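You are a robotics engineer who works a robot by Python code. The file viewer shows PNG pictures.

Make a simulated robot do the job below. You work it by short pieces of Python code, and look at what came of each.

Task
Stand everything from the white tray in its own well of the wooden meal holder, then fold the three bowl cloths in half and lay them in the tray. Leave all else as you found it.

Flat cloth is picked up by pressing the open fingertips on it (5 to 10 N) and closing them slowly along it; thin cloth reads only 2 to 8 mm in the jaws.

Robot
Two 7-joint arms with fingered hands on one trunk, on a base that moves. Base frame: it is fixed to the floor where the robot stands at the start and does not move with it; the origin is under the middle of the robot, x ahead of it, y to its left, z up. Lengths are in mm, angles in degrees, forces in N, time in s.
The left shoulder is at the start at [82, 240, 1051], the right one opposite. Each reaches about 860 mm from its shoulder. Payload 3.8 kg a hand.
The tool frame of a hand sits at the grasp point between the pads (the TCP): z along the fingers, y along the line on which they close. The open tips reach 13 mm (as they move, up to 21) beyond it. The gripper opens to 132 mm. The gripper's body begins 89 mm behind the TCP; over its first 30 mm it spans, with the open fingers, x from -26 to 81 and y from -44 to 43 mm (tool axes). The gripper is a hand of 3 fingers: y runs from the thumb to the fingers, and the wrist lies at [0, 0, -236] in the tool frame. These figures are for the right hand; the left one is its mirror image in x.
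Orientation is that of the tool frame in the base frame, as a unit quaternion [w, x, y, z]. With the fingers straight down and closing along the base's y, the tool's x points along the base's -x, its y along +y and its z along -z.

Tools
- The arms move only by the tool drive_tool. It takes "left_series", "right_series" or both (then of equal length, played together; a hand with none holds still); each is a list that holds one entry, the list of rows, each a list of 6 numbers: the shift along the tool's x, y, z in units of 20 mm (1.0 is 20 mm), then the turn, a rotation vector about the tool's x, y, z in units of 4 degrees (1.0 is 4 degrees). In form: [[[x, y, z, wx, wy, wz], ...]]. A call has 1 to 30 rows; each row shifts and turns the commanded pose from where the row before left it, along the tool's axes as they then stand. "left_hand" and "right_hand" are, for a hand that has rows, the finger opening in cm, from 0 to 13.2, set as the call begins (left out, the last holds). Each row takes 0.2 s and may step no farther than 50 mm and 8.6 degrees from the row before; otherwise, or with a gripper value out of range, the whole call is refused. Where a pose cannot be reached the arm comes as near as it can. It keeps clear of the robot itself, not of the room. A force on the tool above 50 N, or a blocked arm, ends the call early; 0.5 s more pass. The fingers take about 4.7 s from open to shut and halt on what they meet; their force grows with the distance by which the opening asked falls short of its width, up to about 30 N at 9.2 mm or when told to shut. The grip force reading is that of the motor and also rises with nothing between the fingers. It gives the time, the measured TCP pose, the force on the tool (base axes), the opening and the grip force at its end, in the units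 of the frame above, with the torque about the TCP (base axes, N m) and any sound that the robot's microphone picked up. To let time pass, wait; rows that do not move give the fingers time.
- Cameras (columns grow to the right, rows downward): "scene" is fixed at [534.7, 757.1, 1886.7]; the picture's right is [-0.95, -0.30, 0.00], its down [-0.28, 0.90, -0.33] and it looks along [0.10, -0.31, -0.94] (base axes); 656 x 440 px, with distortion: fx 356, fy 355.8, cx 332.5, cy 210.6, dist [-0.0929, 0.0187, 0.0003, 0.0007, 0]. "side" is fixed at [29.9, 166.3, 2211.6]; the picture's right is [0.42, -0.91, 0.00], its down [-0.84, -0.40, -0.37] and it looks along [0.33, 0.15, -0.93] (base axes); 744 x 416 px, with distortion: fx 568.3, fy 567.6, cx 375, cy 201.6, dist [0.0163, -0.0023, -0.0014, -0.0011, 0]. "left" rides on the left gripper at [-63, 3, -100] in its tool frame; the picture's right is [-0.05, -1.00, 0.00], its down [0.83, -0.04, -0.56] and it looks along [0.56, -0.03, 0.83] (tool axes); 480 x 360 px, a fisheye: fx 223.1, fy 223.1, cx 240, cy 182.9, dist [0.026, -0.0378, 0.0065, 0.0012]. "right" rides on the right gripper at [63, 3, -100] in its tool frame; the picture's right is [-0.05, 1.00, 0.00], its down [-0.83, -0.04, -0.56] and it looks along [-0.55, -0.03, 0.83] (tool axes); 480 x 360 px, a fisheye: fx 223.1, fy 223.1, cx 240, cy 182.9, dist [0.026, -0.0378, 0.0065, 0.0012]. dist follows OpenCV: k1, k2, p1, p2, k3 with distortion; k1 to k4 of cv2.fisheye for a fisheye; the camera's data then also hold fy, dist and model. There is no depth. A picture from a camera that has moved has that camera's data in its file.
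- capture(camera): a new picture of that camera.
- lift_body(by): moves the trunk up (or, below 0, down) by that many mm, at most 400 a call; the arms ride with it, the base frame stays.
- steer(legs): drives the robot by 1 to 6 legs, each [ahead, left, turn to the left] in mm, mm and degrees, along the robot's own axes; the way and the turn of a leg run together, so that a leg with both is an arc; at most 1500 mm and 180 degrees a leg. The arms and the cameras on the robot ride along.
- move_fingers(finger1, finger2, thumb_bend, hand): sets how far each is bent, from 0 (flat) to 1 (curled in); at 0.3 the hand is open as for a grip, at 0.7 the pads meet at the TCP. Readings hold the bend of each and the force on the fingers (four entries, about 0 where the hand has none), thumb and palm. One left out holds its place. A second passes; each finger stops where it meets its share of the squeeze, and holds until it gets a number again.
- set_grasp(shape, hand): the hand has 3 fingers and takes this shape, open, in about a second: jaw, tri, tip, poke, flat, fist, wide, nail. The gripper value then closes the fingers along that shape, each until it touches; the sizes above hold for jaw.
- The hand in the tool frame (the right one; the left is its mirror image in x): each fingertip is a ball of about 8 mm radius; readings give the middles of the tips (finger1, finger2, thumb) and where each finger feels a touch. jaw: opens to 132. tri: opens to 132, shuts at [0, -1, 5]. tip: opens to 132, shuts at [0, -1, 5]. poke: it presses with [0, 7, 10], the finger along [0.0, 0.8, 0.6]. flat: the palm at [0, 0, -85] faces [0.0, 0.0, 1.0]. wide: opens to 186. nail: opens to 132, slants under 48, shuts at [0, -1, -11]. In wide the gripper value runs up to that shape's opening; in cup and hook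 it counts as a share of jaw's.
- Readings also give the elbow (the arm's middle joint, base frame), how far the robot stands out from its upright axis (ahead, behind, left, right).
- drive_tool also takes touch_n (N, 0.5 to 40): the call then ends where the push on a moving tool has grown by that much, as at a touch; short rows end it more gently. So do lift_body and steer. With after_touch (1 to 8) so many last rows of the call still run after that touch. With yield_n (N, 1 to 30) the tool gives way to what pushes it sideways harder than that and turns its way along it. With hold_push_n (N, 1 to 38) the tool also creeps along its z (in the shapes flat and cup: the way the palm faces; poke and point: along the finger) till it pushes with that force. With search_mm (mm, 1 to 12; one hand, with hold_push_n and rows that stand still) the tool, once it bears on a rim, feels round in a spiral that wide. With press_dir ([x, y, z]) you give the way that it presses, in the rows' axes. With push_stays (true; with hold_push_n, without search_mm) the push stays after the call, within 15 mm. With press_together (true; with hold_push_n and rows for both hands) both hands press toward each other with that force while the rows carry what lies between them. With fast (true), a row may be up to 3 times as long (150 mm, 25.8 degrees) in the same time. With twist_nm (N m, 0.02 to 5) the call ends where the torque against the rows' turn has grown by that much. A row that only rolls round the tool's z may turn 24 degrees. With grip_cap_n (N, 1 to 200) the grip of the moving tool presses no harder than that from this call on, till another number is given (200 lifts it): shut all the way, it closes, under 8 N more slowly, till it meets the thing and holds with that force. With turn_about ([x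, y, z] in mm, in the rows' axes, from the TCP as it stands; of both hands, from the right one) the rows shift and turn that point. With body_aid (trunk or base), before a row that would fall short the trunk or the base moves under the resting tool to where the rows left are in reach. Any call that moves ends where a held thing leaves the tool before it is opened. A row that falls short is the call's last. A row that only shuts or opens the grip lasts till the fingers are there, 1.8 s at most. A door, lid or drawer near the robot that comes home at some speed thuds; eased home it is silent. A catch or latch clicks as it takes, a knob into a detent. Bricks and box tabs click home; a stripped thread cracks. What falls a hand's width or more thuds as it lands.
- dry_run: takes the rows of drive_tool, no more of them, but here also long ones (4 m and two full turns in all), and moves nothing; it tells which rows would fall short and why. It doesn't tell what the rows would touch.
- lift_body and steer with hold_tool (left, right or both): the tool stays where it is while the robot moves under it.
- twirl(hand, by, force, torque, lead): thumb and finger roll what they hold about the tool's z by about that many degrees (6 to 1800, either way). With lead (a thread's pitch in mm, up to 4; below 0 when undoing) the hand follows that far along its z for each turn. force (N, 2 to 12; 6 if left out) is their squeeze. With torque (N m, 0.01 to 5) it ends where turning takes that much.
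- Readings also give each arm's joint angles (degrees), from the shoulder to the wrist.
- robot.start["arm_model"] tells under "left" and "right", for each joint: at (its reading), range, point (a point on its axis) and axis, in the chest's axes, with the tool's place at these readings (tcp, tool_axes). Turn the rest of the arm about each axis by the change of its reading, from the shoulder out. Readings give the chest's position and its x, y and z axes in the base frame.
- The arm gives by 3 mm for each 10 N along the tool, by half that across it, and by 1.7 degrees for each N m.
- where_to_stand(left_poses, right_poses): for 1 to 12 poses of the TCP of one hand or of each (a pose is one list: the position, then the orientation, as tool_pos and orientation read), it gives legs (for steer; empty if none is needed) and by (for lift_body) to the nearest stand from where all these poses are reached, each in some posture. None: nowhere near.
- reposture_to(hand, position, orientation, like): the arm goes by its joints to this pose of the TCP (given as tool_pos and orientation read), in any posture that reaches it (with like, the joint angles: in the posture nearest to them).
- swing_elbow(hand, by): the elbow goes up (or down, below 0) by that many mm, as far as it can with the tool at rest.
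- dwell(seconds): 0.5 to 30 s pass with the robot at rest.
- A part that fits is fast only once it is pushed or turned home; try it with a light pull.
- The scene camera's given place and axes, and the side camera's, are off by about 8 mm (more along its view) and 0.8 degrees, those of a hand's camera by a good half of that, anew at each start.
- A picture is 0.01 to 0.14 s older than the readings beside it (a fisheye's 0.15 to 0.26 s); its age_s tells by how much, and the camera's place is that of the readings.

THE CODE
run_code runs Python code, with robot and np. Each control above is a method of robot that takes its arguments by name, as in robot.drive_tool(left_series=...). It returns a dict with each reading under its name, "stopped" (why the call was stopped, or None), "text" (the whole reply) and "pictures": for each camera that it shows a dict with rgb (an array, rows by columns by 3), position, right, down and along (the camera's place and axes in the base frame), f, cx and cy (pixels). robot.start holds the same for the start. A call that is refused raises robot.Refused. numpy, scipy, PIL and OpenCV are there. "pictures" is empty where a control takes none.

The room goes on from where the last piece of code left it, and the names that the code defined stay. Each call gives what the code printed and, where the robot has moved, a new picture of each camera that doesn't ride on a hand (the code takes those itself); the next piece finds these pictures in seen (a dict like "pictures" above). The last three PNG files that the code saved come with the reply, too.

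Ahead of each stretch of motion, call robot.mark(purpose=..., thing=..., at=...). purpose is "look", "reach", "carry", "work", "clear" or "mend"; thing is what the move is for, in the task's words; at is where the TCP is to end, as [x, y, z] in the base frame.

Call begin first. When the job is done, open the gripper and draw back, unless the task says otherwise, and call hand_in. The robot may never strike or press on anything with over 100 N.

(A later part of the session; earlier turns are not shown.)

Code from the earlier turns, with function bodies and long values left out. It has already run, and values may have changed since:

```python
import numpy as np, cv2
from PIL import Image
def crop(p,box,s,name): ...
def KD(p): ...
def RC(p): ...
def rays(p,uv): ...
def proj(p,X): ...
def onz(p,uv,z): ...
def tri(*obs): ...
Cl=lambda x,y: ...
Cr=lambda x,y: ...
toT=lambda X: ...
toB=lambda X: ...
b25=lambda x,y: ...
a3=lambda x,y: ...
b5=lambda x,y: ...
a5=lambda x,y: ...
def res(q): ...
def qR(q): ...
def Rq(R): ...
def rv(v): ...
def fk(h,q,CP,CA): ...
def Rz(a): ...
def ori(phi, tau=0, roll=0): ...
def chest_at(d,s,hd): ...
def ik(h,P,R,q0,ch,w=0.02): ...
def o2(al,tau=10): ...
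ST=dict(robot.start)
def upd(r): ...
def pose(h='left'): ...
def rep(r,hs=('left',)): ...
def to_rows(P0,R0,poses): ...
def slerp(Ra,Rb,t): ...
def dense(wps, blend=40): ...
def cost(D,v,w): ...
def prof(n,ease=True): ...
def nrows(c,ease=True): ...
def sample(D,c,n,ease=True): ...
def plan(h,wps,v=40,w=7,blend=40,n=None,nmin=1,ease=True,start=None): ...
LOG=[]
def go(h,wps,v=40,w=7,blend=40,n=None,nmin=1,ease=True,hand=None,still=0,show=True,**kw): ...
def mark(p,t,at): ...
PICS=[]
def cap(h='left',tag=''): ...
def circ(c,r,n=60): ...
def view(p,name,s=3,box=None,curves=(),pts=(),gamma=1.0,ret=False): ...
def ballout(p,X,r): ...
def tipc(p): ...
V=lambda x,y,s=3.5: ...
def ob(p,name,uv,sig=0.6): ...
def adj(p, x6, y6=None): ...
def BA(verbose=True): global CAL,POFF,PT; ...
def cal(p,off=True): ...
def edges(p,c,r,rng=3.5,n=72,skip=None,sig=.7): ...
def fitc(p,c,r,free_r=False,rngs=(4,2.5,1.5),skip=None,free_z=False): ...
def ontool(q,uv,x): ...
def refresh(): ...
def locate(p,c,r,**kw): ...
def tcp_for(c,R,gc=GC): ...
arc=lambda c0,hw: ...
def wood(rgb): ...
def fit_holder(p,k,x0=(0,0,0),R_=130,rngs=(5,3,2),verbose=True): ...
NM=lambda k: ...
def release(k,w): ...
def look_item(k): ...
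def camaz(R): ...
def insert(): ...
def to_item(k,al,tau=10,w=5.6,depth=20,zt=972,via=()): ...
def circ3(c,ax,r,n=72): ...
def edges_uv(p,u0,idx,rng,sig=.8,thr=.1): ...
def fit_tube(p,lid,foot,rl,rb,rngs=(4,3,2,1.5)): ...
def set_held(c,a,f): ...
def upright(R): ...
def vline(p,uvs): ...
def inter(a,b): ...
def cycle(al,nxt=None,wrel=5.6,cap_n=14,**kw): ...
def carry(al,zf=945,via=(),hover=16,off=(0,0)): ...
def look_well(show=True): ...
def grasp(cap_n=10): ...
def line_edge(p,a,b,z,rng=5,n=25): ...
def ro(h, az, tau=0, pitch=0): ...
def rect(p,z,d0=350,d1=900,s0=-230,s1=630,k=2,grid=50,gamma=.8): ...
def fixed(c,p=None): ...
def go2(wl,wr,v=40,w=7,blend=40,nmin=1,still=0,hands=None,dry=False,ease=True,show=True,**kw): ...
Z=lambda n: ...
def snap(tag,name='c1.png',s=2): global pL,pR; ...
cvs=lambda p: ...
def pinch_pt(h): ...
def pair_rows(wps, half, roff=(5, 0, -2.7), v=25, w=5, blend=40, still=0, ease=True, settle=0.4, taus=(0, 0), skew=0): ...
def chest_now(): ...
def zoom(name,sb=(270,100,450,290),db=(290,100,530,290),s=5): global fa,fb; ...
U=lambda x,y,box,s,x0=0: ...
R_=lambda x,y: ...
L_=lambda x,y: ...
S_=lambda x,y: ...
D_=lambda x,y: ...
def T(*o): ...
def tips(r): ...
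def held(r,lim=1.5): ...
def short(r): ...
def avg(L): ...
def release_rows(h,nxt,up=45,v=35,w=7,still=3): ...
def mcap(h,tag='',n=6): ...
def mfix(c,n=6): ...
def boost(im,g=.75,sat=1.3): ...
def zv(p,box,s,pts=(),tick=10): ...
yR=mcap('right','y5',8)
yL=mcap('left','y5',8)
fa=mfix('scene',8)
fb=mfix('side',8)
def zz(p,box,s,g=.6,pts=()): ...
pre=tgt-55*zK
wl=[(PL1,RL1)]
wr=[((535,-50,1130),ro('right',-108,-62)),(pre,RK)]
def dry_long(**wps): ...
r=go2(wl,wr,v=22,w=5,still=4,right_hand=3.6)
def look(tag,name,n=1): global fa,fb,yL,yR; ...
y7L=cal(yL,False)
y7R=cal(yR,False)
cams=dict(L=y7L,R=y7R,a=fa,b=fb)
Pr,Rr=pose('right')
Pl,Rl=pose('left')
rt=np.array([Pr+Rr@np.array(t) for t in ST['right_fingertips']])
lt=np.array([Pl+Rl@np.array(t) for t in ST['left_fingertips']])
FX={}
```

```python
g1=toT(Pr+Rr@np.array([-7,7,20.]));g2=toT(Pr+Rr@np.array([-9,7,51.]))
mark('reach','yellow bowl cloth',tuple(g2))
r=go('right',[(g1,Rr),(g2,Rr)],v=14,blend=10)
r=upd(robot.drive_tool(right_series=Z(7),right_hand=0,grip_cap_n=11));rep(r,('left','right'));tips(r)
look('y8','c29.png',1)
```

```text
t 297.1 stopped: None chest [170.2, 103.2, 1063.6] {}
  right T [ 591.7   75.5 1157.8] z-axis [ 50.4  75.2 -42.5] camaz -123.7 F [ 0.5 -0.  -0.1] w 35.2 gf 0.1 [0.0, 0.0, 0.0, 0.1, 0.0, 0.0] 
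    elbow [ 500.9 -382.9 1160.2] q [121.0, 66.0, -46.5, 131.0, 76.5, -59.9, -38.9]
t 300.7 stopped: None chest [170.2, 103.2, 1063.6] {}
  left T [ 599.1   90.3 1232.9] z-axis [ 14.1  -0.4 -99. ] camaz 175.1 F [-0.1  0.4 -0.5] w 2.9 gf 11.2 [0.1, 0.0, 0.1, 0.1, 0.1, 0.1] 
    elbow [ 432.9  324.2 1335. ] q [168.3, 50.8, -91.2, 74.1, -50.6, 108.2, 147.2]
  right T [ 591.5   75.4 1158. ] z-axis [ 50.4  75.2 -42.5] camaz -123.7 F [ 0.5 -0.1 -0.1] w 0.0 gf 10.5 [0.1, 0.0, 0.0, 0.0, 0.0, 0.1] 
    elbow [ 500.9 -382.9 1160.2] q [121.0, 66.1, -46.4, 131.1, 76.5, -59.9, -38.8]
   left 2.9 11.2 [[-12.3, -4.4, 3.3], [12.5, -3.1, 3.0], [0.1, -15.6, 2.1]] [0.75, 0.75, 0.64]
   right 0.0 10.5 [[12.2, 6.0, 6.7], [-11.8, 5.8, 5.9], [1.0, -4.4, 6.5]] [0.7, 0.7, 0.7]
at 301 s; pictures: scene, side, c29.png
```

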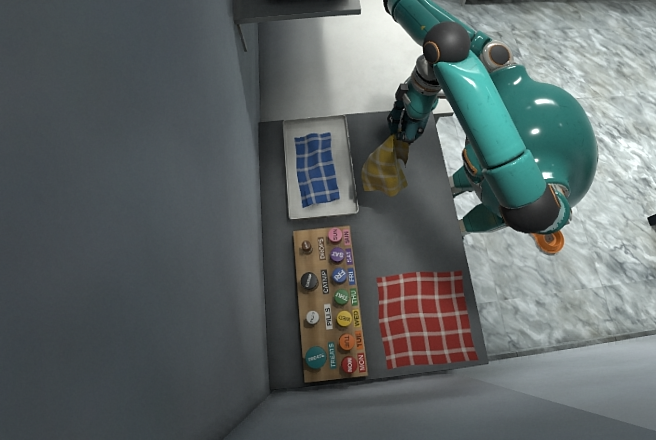

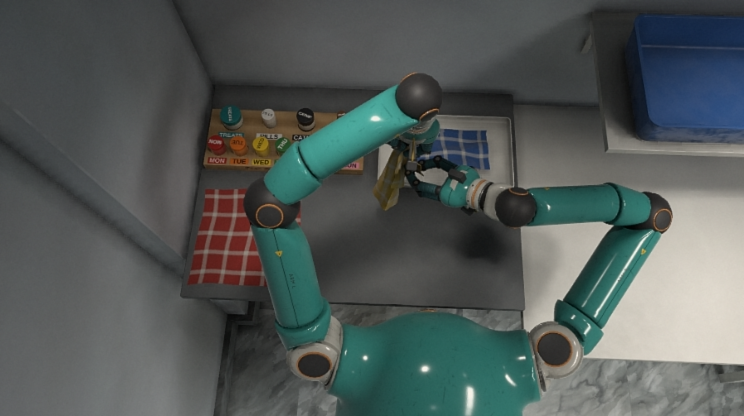

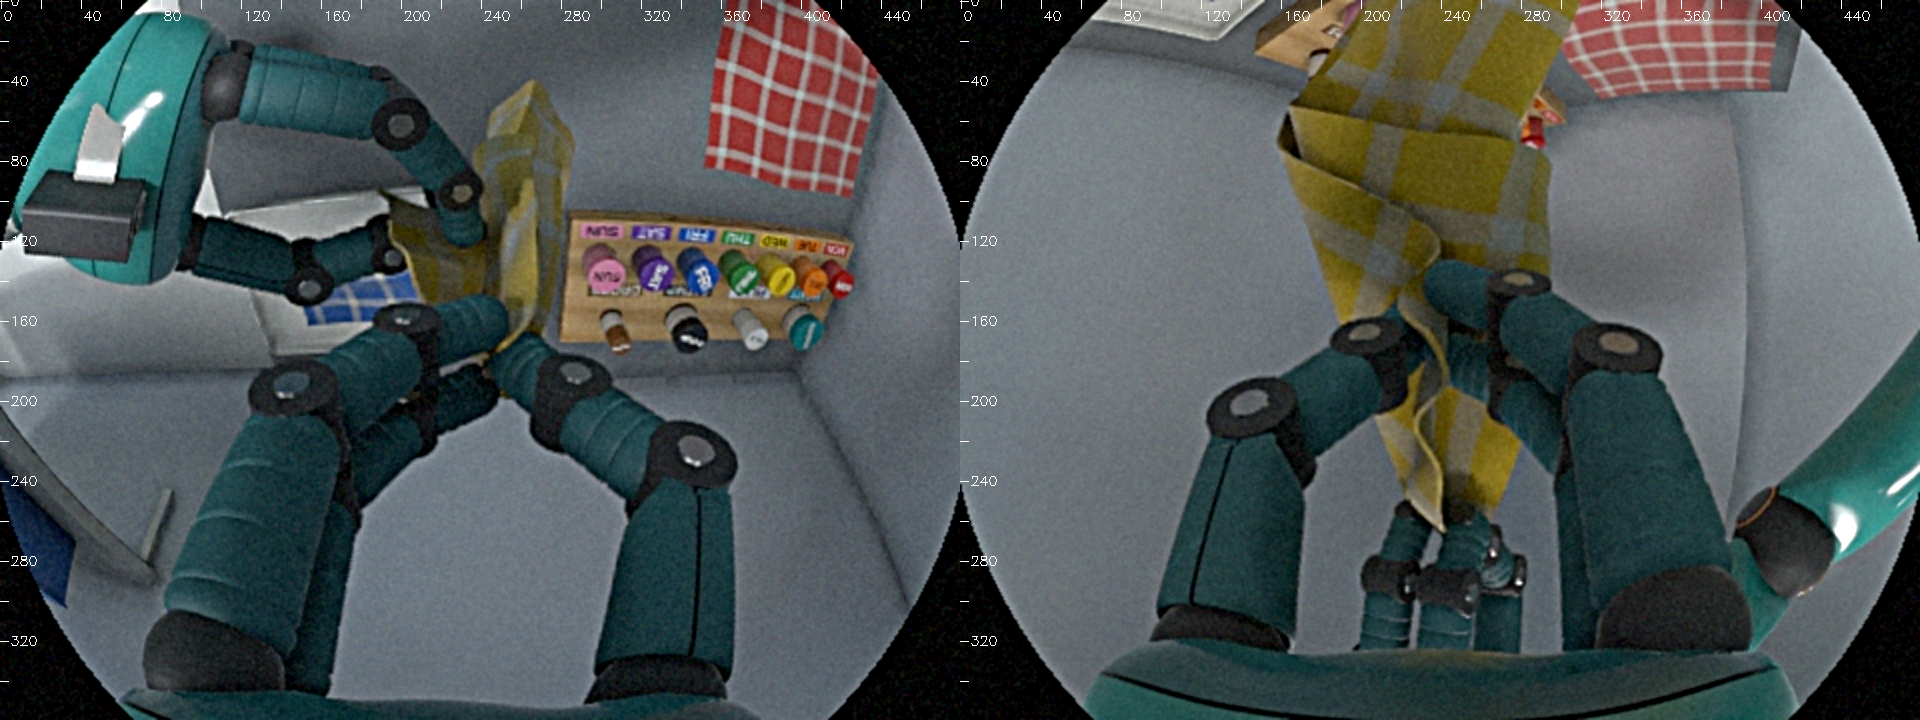

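```python
look('y9','c29.png',5)
Image.fromarray(np.hstack([zz(yL,(160,60,280,170),8),zz(yR,(180,110,290,220),8,g=.6)])).save('c30.png')
print(LOG[-1][-1500:]);print(r['text'][-1800:])
```

```text
clock: 297.1
left_tool_pos: [515.7, 318.0, 1232.9]
left_orientation: [-0.015, 0.985, 0.158, 0.069]
left_force: [-0.2, 0.1, -0.5]
left_wrist_torque: [-0.02, -0.04, -0.01]
left_grip_width: 2.9
left_finger_force: 11.2
left_shape: jaw
left_bend: [0.75, 0.75, 0.64]
left_finger forces: [0.0, 0.1, 0.0, 0.0, 0.0, 0.1]
left_fingertips: [[-12.3, -4.4, 3.3], [12.5, -3.1, 3.0], [0.1, -15.6, 2.1]]
left_joint angles: [168.3, 50.8, -91.2, 74.1, -50.6, 108.2, 147.2]
left_elbow: [271.0, 468.1, 1335.0]
right_tool_pos: [514.6, 301.6, 1157.8]
right_orientation: [0.413, -0.539, 0.65, 0.342]
right_force: [0.5, 0.2, -0.1]
right_wrist_torque: [-0.01, 0.04, 0.07]
right_grip_width: 35.2
right_finger_force: 0.1
right_shape: jaw
right_bend: [0.59, 0.59, 0.59]
right_finger forces: [0.0, 0.0, 0.0, 0.1, 0.0, 0.0]
right_fingertips: [[12.4, 26.5, 5.0], [-12.2, 25.9, 5.3], [0.0, -26.9, 4.4]]
right_joint angles: [121.0, 66.0, -46.5, 131.0, 76.5, -59.9, -38.9]
right_elbow: [611.0, -155.7, 1160.2]
right joints allow a turn about the tool's z of: [220.0, -130.0]
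trunk travel left (down, up): [-364.0, 117.0]
robot x, y, heading: [128.5, 86.2, 23.4]
stands out: [470.0, 280.0, 360.0, 480.0]
chest position: [170.2, 103.2, 1063.6]
chest axes: [[0.8126, 0.3497, -0.4662], [-0.3953, 0.9186, 0.0], [0.4282, 0.1843, 0.8847]]
clock: 300.7
left_tool_pos: [515.6, 318.1, 1232.9]
left_orientation: [-0.015, 0.985, 0.158, 0.069]
left_force: [-0.2, 0.3, -0.5]
left_mean force: [-0.19, 0.16, -0.55]
left_wrist_torque: [-0.06, -0.04, 0.0]
left_grip_width: 2.9
left_finger_force: 11.2
left_shape: jaw
left_bend: [0.75, 0.75, 0.64]
left_finger forces: [0.1, 0.0, 0.1, 0.1, 0.1, 0.1]
left_fingertips: [[-12.3, -4.4, 3.3], [12.5, -3.1, 3.0], [0.1, -15.6, 2.1]]
left_joint angles: [168.3, 50.8, -91.2, 74.1, -50.6, 108.2, 147.2]
left_elbow: [271.0, 468.1, 1335.0]
right_tool_pos: [514.5, 301.4, 1158.0]
right_orientation: [0.413, -0.539, 0.65, 0.342]
right_force: [0.5, 0.1, -0.1]
right_mean force: [0.59, 0.22, -0.03]
right_wrist_torque: [0.0, 0.03, 0.06]
right_grip_width: 0.0
right_finger_force: 10.5
right_shape: jaw
right_bend: [0.7, 0.7, 0.7]
right_finger forces: [0.1, 0.0, 0.0, 0.0, 0.0, 0.1]
right_fingertips: [[12.2, 6.0, 6.7], [-11.8, 5.8, 5.9], [1.0, -4.4, 6.5]]
right_joint angles: [121.0, 66.1, -46.4, 131.1, 76.5, -59.9, -38.8]
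right_elbow: [611.0, -155.7, 1160.2]
right joints allow a turn about the tool's z of: [220.0, -130.0]
trunk travel left (down, up): [-364.0, 117.0]
robot x, y, heading: [128.5, 86.2, 23.4]
stands out: [470.0, 280.0, 360.0, 480.0]
chest position: [170.2, 103.2, 1063.6]
chest axes: [[0.8126, 0.3497, -0.4662], [-0.3953, 0.9186, 0.0], [0.4282, 0.1843, 0.8847]]
at 301 s; pictures: c29.png, c30.png
```

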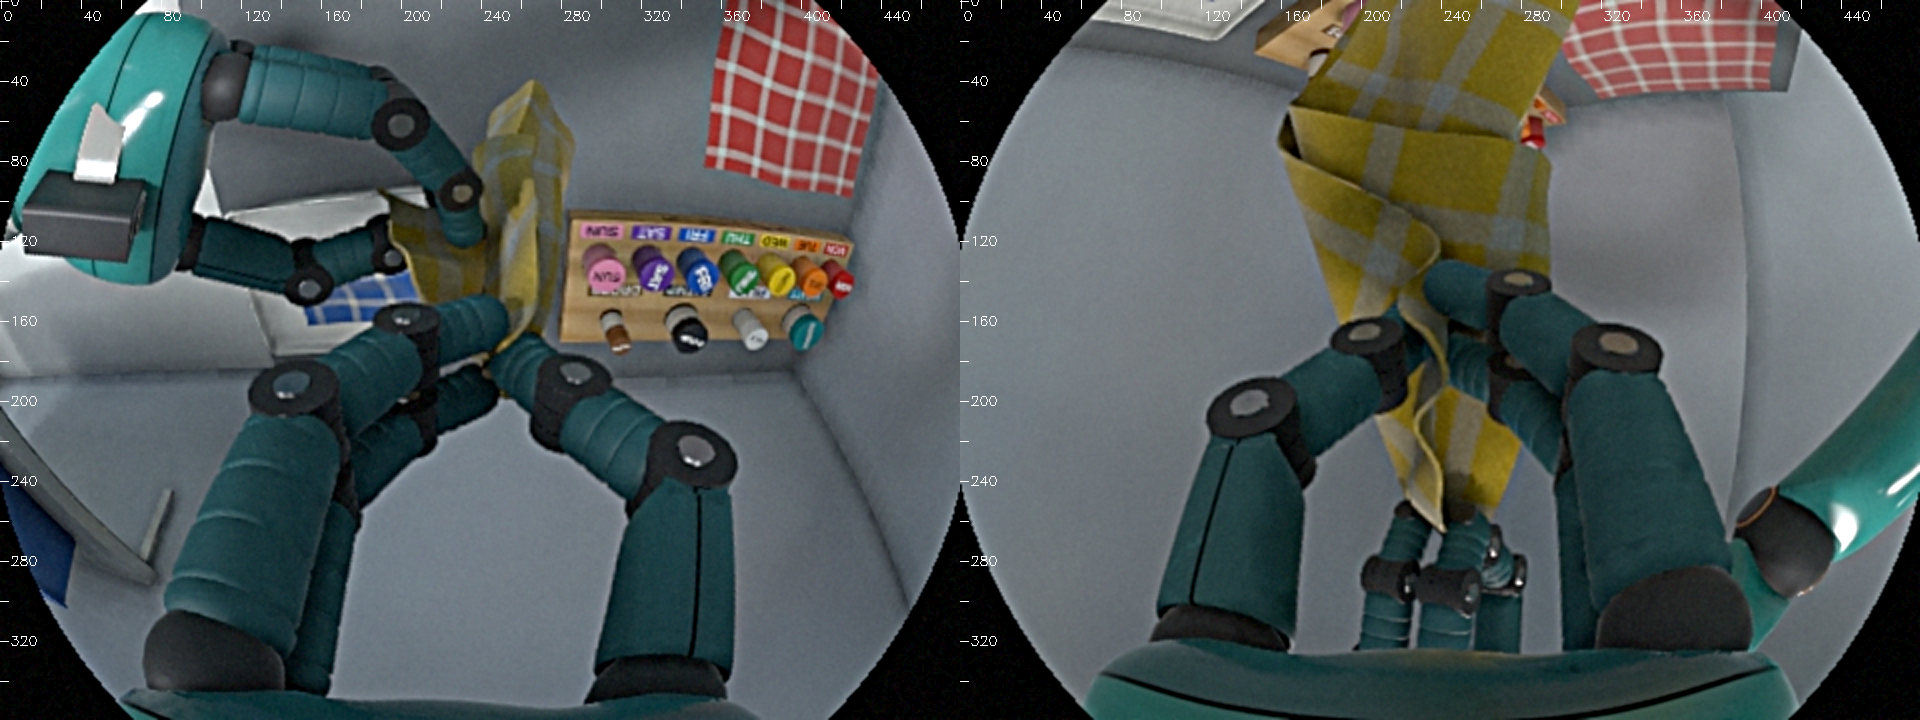

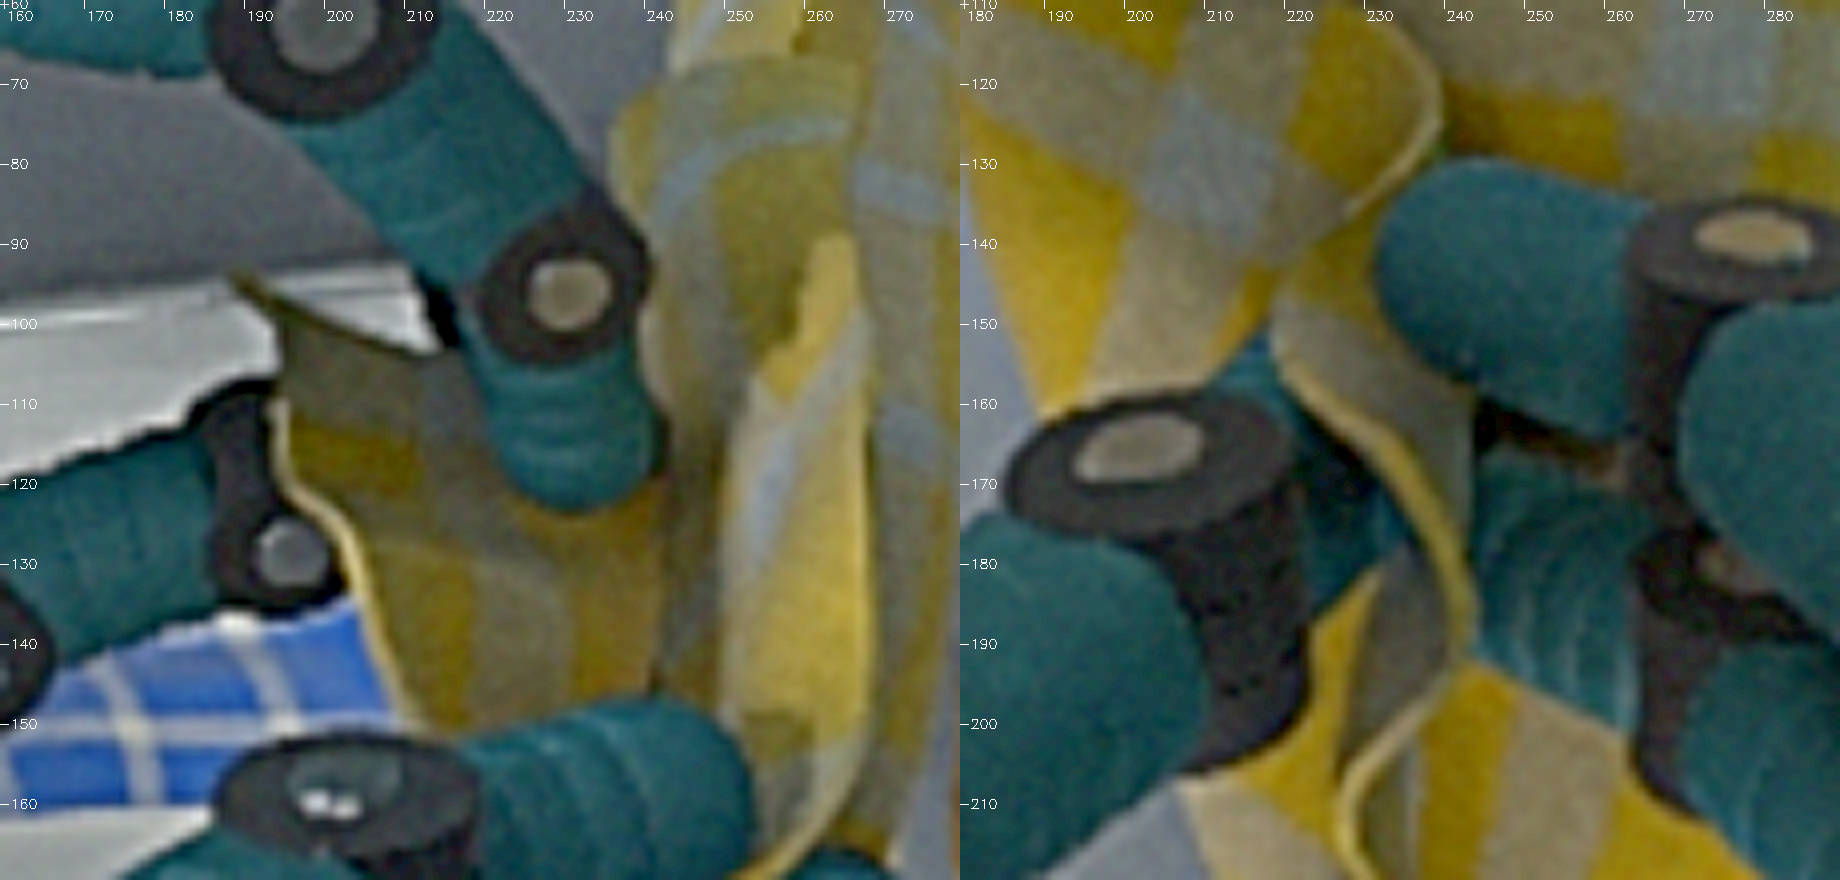

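```python
import re,ast
seen_=set()
for t in LOG:
    for h in('left','right'):
        m=re.search(h+r'_grip_width: ([\d.]+)',t);f=re.search(h+r'_finger_force: ([\d.]+)',t);tp=re.search(h+r'_fingertips: (\[\[.*?\]\])',t);c=re.search(r'clock: ([\d.]+)',t)
        if m and float(m.group(1))<8:
            T_=np.array(ast.literal_eval(tp.group(1)));key=(h,m.group(1),round(T_[2,1]))
            if key not in seen_:
                seen_.add(key);print(c.group(1),h,m.group(1),f.group(1),'dist',np.linalg.norm(T_[:2]-T_[2],axis=1))
for p in PICS:
    if p.get('w',99)<8:
        T_=p['tips'];key=(p['cam'],p['w'],round(T_[2,1]))
        if key not in seen_:
            seen_.add(key);print(p['tag'],p['cam'],p['w'],'dist',np.linalg.norm(T_[:2]-T_[2],axis=1),'gap',round(T_[:2,1].mean()-T_[2,1],1))
```

```text
177.4 left 7.0 24.8 dist [20.2 19.4]
177.4 right 2.9 25.1 dist [15.  15.7]
191.7 left 0.3 24.4 dist [17.9 13. ]
243.6 left 6.4 10.9 dist [21.6 18.2]
288.2 left 3.2 11.0 dist [16.8 17.6]
294.7 left 2.9 10.9 dist [16.8 17.6]
pinchY right 5.8 dist [16.1 16.1] gap 8.9
liftY left 7.0 dist [20.2 19.4] gap 15.2
liftY right 2.9 dist [15.  15.7] gap 7.2
farY left 3.8 dist [16.3 12.1] gap 6.2
farY right 0.0 dist [13.2 14.3] gap -0.3
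hangY left 0.3 dist [17.9 13. ] gap 8.2
hang0 left 0.0 dist [16.6 12.4] gap 6.0
hang3 left 0.0 dist [16.4 11.9] gap 4.6
fell left 0.0 dist [14.  13.4] gap 6.0
pinchB2 left 6.7 dist [21.6 18.2] gap 15.0
pinchB2 right 0.0 dist [17.2 17.9] gap 12.5
upB2 left 6.4 dist [21.6 18.2] gap 15.0
pinchB3 right 5.8 dist [19.  16.8] gap 13.5
lay left 1.9 dist [17.8 16.9] gap 12.4
lay right 2.9 dist [18.3 16.7] gap 12.6
lay2 left 2.2 dist [17.8 16.9] gap 12.4
y3 left 5.8 dist [17.8 18. ] gap 12.7
y4 left 3.2 dist [16.8 17.6] gap 11.8
y6 left 2.9 dist [16.8 17.6] gap 11.8
y8 right 0.0 dist [15.3 16.4] gap 10.3
at 301 s; pictures: none, as the robot has not moved
```

```python
RR2=ro('right',-90,0,12);RL2=ro('left',115,-55)
wr=[((598,40,1205),ro('right',-112,-42,4)),((600,-50,1212),RR2)]
wl=[((585,170,1215),ro('left',155,-15)),((550,190,1100),ro('left',128,-42)),((535,150,1020),RL2)]
a={}
n=None
Ds={h:dense([pose(h)]+[(toB(P),R) for P,R in w_],40) for h,w_ in(('left',wl),('right',wr))}
cs={h:cost(Ds[h],24,6) for h in Ds};n=max(nrows(c[-1]) for c in cs.values())
rl=[[0.]*6]*3+to_rows(*pose('left'),sample(Ds['left'],cs['left'],n))+[[0.]*6]*3
rr=[[0.]*6]*2+to_rows(*pose('right'),sample(Ds['right'],cs['right'],n+1))+[[0.]*6]*3
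print(len(rl),len(rr));print(robot.dry_run(left_series=[rl],right_series=[rr])['text'])
for h in Ds:
    q=np.array(ST[h+'_joint angles'])
    for i,(P,R) in enumerate(Ds[h][::10]+[Ds[h][-1]]):
        q,e,pts=ik(h,P,R,q,chest_now())
        if i%4==0: print(h,toT(P),'elbow',toT(pts[3]),'wrist',toT(pts[5]),round(e,1),q)
    print(h,toT(P),'elbow',toT(pts[3]),'wrist',toT(pts[5]),round(e,1),q)
```

```text
21 21
every row is in reach
left fingertips at the last pose, as now bent (base frame): [[432.0, 355.0, 1009.0], [442.0, 346.0, 1028.0], [445.0, 360.0, 1019.0]]
right fingertips at the last pose, as now bent (base frame): [[572.0, 176.0, 1204.0], [562.0, 199.0, 1205.0], [577.0, 192.0, 1207.0]]
left [ 599.1   90.3 1232.9] elbow [ 436.9  324.8 1331.5] wrist [ 565.7   91.3 1466.9] 0.0 [167.   50.8 -88.9  74.  -51.8 109.1 147.9]
left [ 586.7  153.6 1214.6] elbow [ 417.5  415.3 1304.2] wrist [ 532.3  176.8 1443.5] 0.0 [164.3  67.8 -84.2  92.6 -54.7 103.3 133.8]
left [ 565.5  181.1 1150.9] elbow [ 367.8  513.4 1237.7] wrist [ 478.5  261.7 1355.4] 0.0 [156.6  90.4 -79.5 119.9 -58.1  82.2 119.6]
left [ 543.4  172.4 1064.7] elbow [ 289.7  567.  1170.7] wrist [ 451.1  320.8 1223.8] 0.2 [122.  111.1 -62.1 141.  -58.9  49.4  95. ]
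left [ 535.  150. 1020.] elbow [ 245.1  471.7 1304.7] wrist [ 462.4  327.  1158.8] 5.8 [ 41.  144.  -10.6 141.   27.4  23.4  -0.9]
left [ 535.  150. 1020.] elbow [ 245.1  471.7 1304.7] wrist [ 462.4  327.  1158.8] 5.8 [ 41.  144.  -10.6 141.   27.4  23.4  -0.9]
right [ 591.5   75.4 1158. ] elbow [ 500.6 -383.4 1159.9] wrist [ 472.5 -102.3 1258.6] 0.0 [121.   66.1 -46.4 131.   76.6 -59.9 -38.9]
right [ 596.1   46.2 1191.2] elbow [ 501.7 -362.7 1191.7] wrist [ 512.3 -108.5 1349.1] 0.0 [128.8  63.2 -44.2 112.2 102.9 -76.1 -67.2]
right [ 599.6  -33.3 1210.7] elbow [ 487.8 -300.6 1267.8] wrist [ 549.4  -63.6 1439.7] 0.0 [ 148.2   54.7  -59.6   86.4  114.4 -112.  -100.7]
right [ 600.  -50. 1212.] elbow [ 464.4 -296.4 1297.5] wrist [ 550.9  -49.8 1443.2] 0.0 [ 156.9   55.3  -73.5   84.4  118.3 -112.  -109.5]
at 301 s; pictures: scene, side
```

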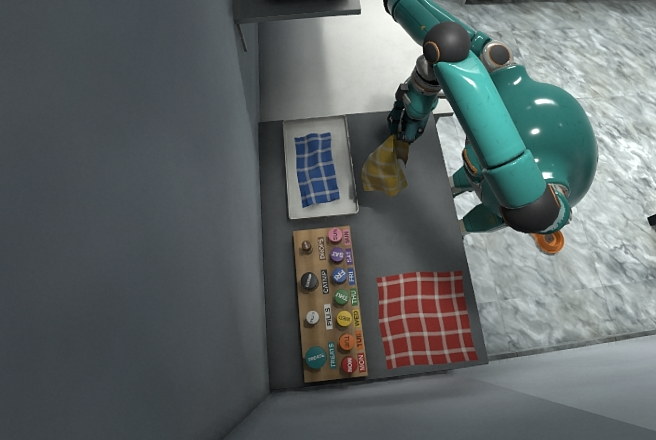

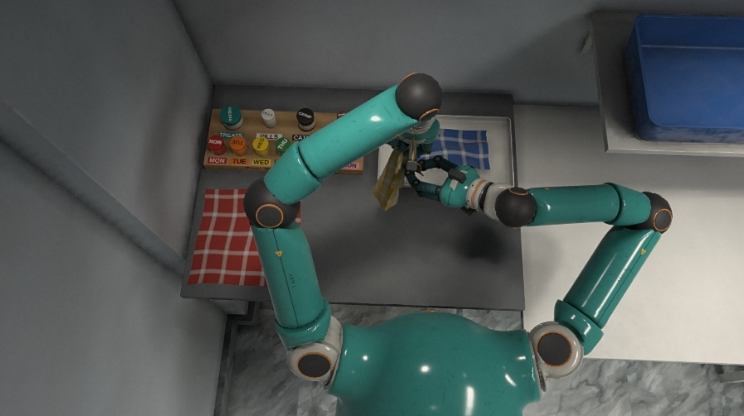

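```python
def track(h,w_,every=4,blend=40):
    D=dense([pose(h)]+[(toB(P),R) for P,R in w_],blend);q=np.array(ST[h+'_joint angles']);L=D[::10]+[D[-1]]
    for i,(P,R) in enumerate(L):
        q,e,pts=ik(h,P,R,q,chest_now())
        if i%every==0 or i==len(L)-1: print(h,toT(P),'elbow',toT(pts[3]),'wrist',toT(pts[5]),round(e,1),q)
RL2=ro('left',100,-55)
wl=[((600,160,1220),ro('left',155,-12)),((605,165,1110),ro('left',122,-38)),((600,130,1020),RL2)]
wr=[((600,40,1205),ro('right',-112,-42,4)),((612,-55,1212),RR2)]
track('left',wl,2)
Ds={h:dense([pose(h)]+[(toB(P),R) for P,R in w_],40) for h,w_ in(('left',wl),('right',wr))}
cs={h:cost(Ds[h],24,6.5) for h in Ds};n=max(nrows(c[-1]) for c in cs.values())
rl=[[0.]*6]*3+to_rows(*pose('left'),sample(Ds['left'],cs['left'],n))+[[0.]*6]*3
rr=[[0.]*6]*2+to_rows(*pose('right'),sample(Ds['right'],cs['right'],n+1))+[[0.]*6]*3
print(len(rl),len(rr));print(robot.dry_run(left_series=[rl],right_series=[rr])['text'])
```

```text
left [ 599.1   90.3 1232.9] elbow [ 436.9  324.8 1331.5] wrist [ 565.7   91.3 1466.9] 0.0 [167.   50.8 -88.9  74.  -51.8 109.1 147.9]
left [ 599.3  110.5 1229.2] elbow [ 434.8  350.1 1325. ] wrist [ 562.   116.8 1462.5] 0.0 [166.   55.4 -87.6  78.5 -52.8 108.1 142.3]
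left [ 600.   142.7 1218.8] elbow [ 428.9  393.7 1308.8] wrist [ 554.6  161.9 1450. ] 0.0 [163.7  63.5 -85.   86.2 -54.5 105.3 132.1]
left [ 601.8  161.8 1180.1] elbow [ 413.6  458.4 1269.8] wrist [ 536.9  219.  1400. ] 0.0 [157.3  76.5 -80.9 102.  -57.   92.6 118.8]
left [ 602.7  162.7 1160. ] elbow [ 404.4  481.6 1251.1] wrist [ 531.1  239.  1371.9] 0.0 [153.8  81.6 -79.7 108.3 -58.   85.4 113.3]
left [ 604.   162.6 1123.6] elbow [ 383.3  515.8 1218.8] wrist [ 527.8  273.4 1318. ] 0.0 [146.6  90.1 -78.9 117.5 -58.4  71.7 100.8]
left [ 602.9  150.5 1072.8] elbow [ 363.   540.7 1186.5] wrist [ 539.9  305.4 1239.8] 0.0 [135.3  97.1 -80.6 124.4 -53.7  53.3  79.1]
left [ 601.   136.8 1037.6] elbow [ 364.5  546.  1170.1] wrist [ 556.4  316.9 1184. ] 0.0 [126.2  97.7 -81.8 125.6 -45.6  43.4  59.6]
left [ 600.  130. 1020.] elbow [ 370.2  546.4 1160.9] wrist [ 566.3  320.7 1155.5] 0.0 [120.9  96.9 -81.6 125.2 -39.9  40.1  48. ]
22 22
every row is in reach
left fingertips at the last pose, as now bent (base frame): [[501.0, 362.0, 1009.0], [509.0, 351.0, 1028.0], [515.0, 364.0, 1019.0]]
right fingertips at the last pose, as now bent (base frame): [[584.0, 177.0, 1204.0], [575.0, 199.0, 1205.0], [590.0, 192.0, 1207.0]]
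at 301 s; pictures: scene, side
```

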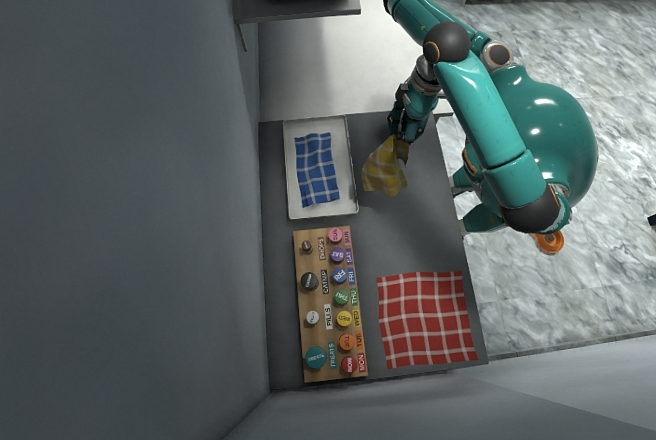

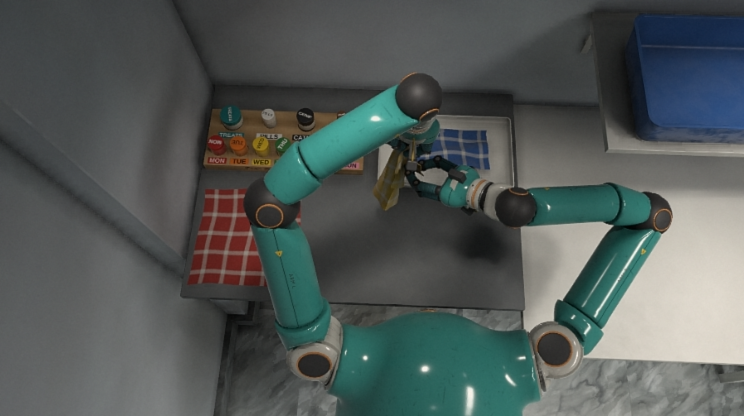

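```python
mark('mend','yellow bowl cloth',(612,-55,1212))
r=upd(robot.drive_tool(left_series=Z(2),left_hand=4,grip_cap_n=200));short(r)
r=upd(robot.drive_tool(left_series=[rl[3:]],right_series=[rr[2:-1]]));rep(r,('left','right'));tips(r)
look('y10','c31.png',1)
Image.fromarray(np.hstack([zv(fa,(320,60,470,220),6),zv(fb,(370,100,520,260),6)])).save('c32.png')
```

```text
t 302.4 None [('left', array([ 599. ,   90.2, 1233. ]), 38.7, 0.0, array([-0.1,  0.3, -0.4])), ('right', array([ 591.5,   75.4, 1158. ]), 0.0, 10.7, array([ 0.9, -0. ,  0. ]))]
t 306.8 stopped: None chest [170.4, 103.4, 1063.2] {}
  left T [ 600.6  131.4 1020.3] z-axis [ 14.3 -80.3 -57.8] camaz 100.0 F [-0.2  0.5 -0.3] w 39.0 gf 0.2 [0.0, 0.0, 0.0, 0.0, 0.0, 0.1] 
    elbow [ 371.9  547.9 1151. ] q [113.5, 96.6, -72.7, 125.0, -42.2, 41.7, 50.4]
  right T [ 611.6  -55.5 1211.3] z-axis [ 20.2  -0.3 -97.9] camaz -90.4 F [ 0.1  0.1 -0.4] w 0.0 gf 10.9 [0.0, 0.0, 0.0, 0.1, 0.0, 0.0] 
    elbow [ 477.1 -293.6 1284.2] q [153.1, 54.3, -68.4, 82.3, 114.6, -115.3, -109.9]
   left 39.0 0.2 [[-12.2, 28.3, 4.6], [11.6, 27.8, 5.9], [0.0, -29.2, 4.4]] [0.58, 0.58, 0.58]
   right 0.0 10.9 [[12.2, 6.0, 6.7], [-11.8, 5.8, 5.9], [1.0, -4.4, 6.5]] [0.7, 0.7, 0.7]
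at 309 s; pictures: scene, side, c31.png, c32.png
```

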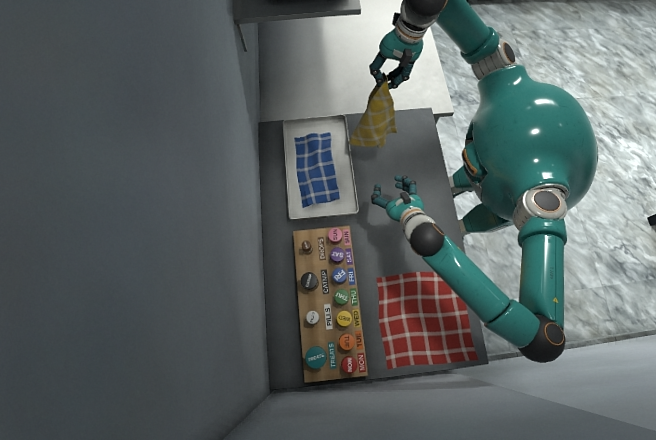

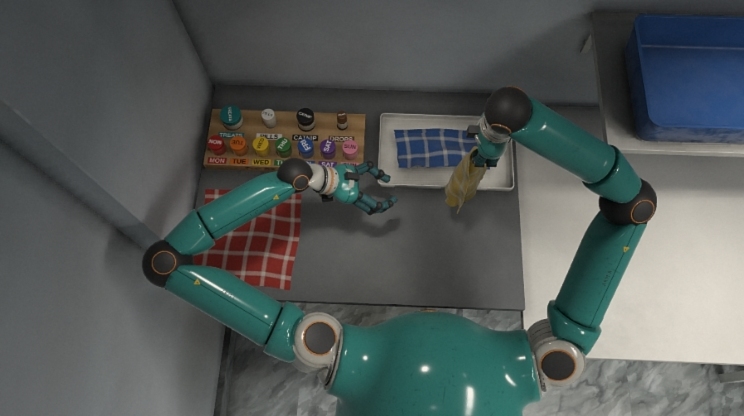

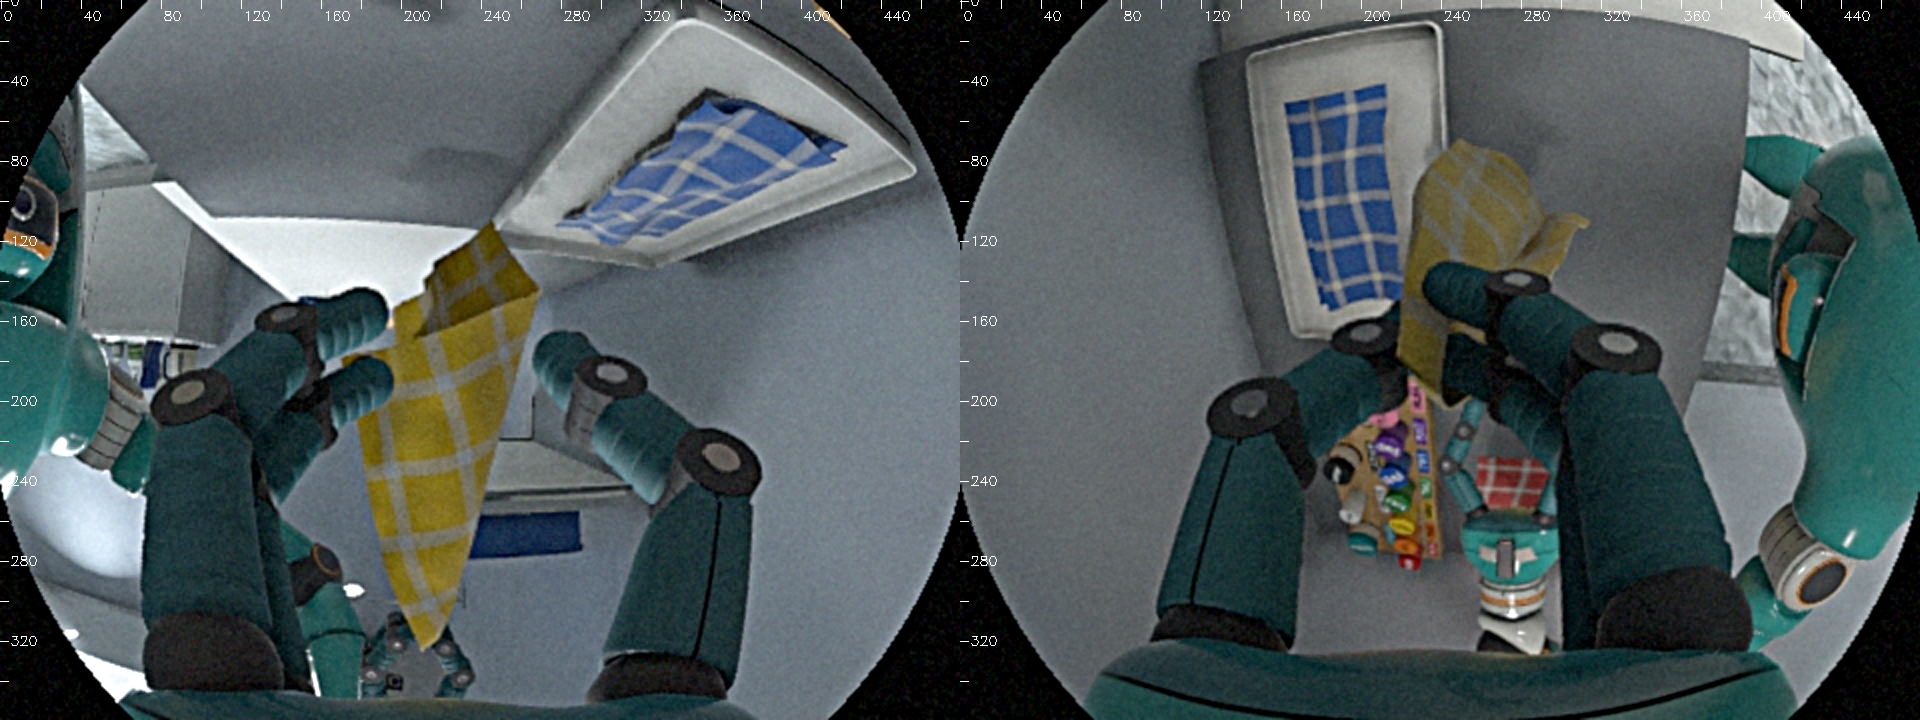

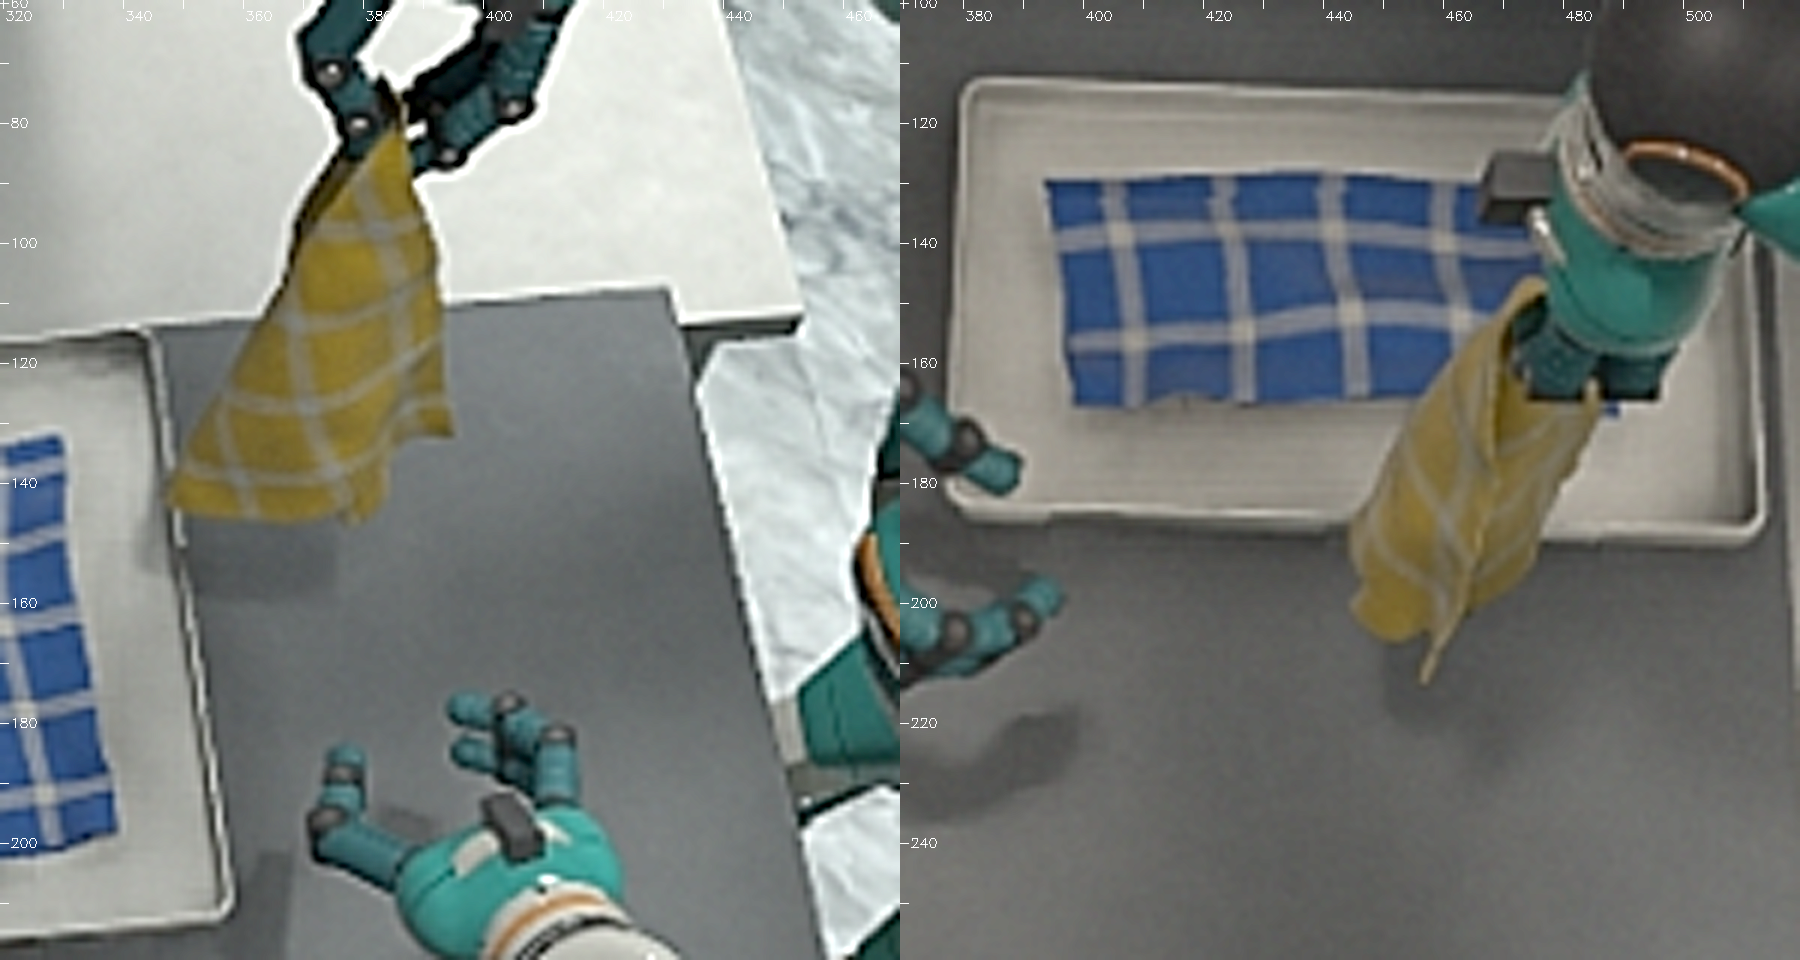

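```python
look('y11','c31.png',5)
Image.fromarray(np.hstack([zz(yL,(150,100,280,230),7,g=.8),zz(yR,(215,55,325,185),7,g=.8)])).save('c33.png')
Image.fromarray(np.hstack([zz(fa,(340,85,410,155),13,g=.8),zz(fb,(430,150,500,220),13,g=.8)])).save('c34.png')
cams=dict(L=cal(yL,False),R=cal(yR,False),a=fa,b=fb)
Pr,Rr=pose('right');pin=toT(Pr+Rr@pinch_pt('right'));print(pin)
for k,f in dict(K2=dict(R=(314,110),a=(395,132),b=(457,213)),K2L=dict(R=(314,110),L=(170,177))).items():
    X,e=tri(*[(cams[c],uv) for c,uv in f.items()]);print(k,toT(X),round(e,1),'dist',round(np.linalg.norm(toT(X)-pin)))
print([l for l in r['text'].split('\n') if 'allow' in l])
```

```text
[ 611.4  -55.5 1208.2]
K2 [550.2 -35.5 998.3] 3.7 dist 220
K2L [ 552.4  -40.8 1012.2] 2.5 dist 205
["left joints allow a turn about the tool's z of: [240.0, -130.0]", "right joints allow a turn about the tool's z of: [290.0, -60.0]"]
at 309 s; pictures: c31.png, c33.png, c34.png
```

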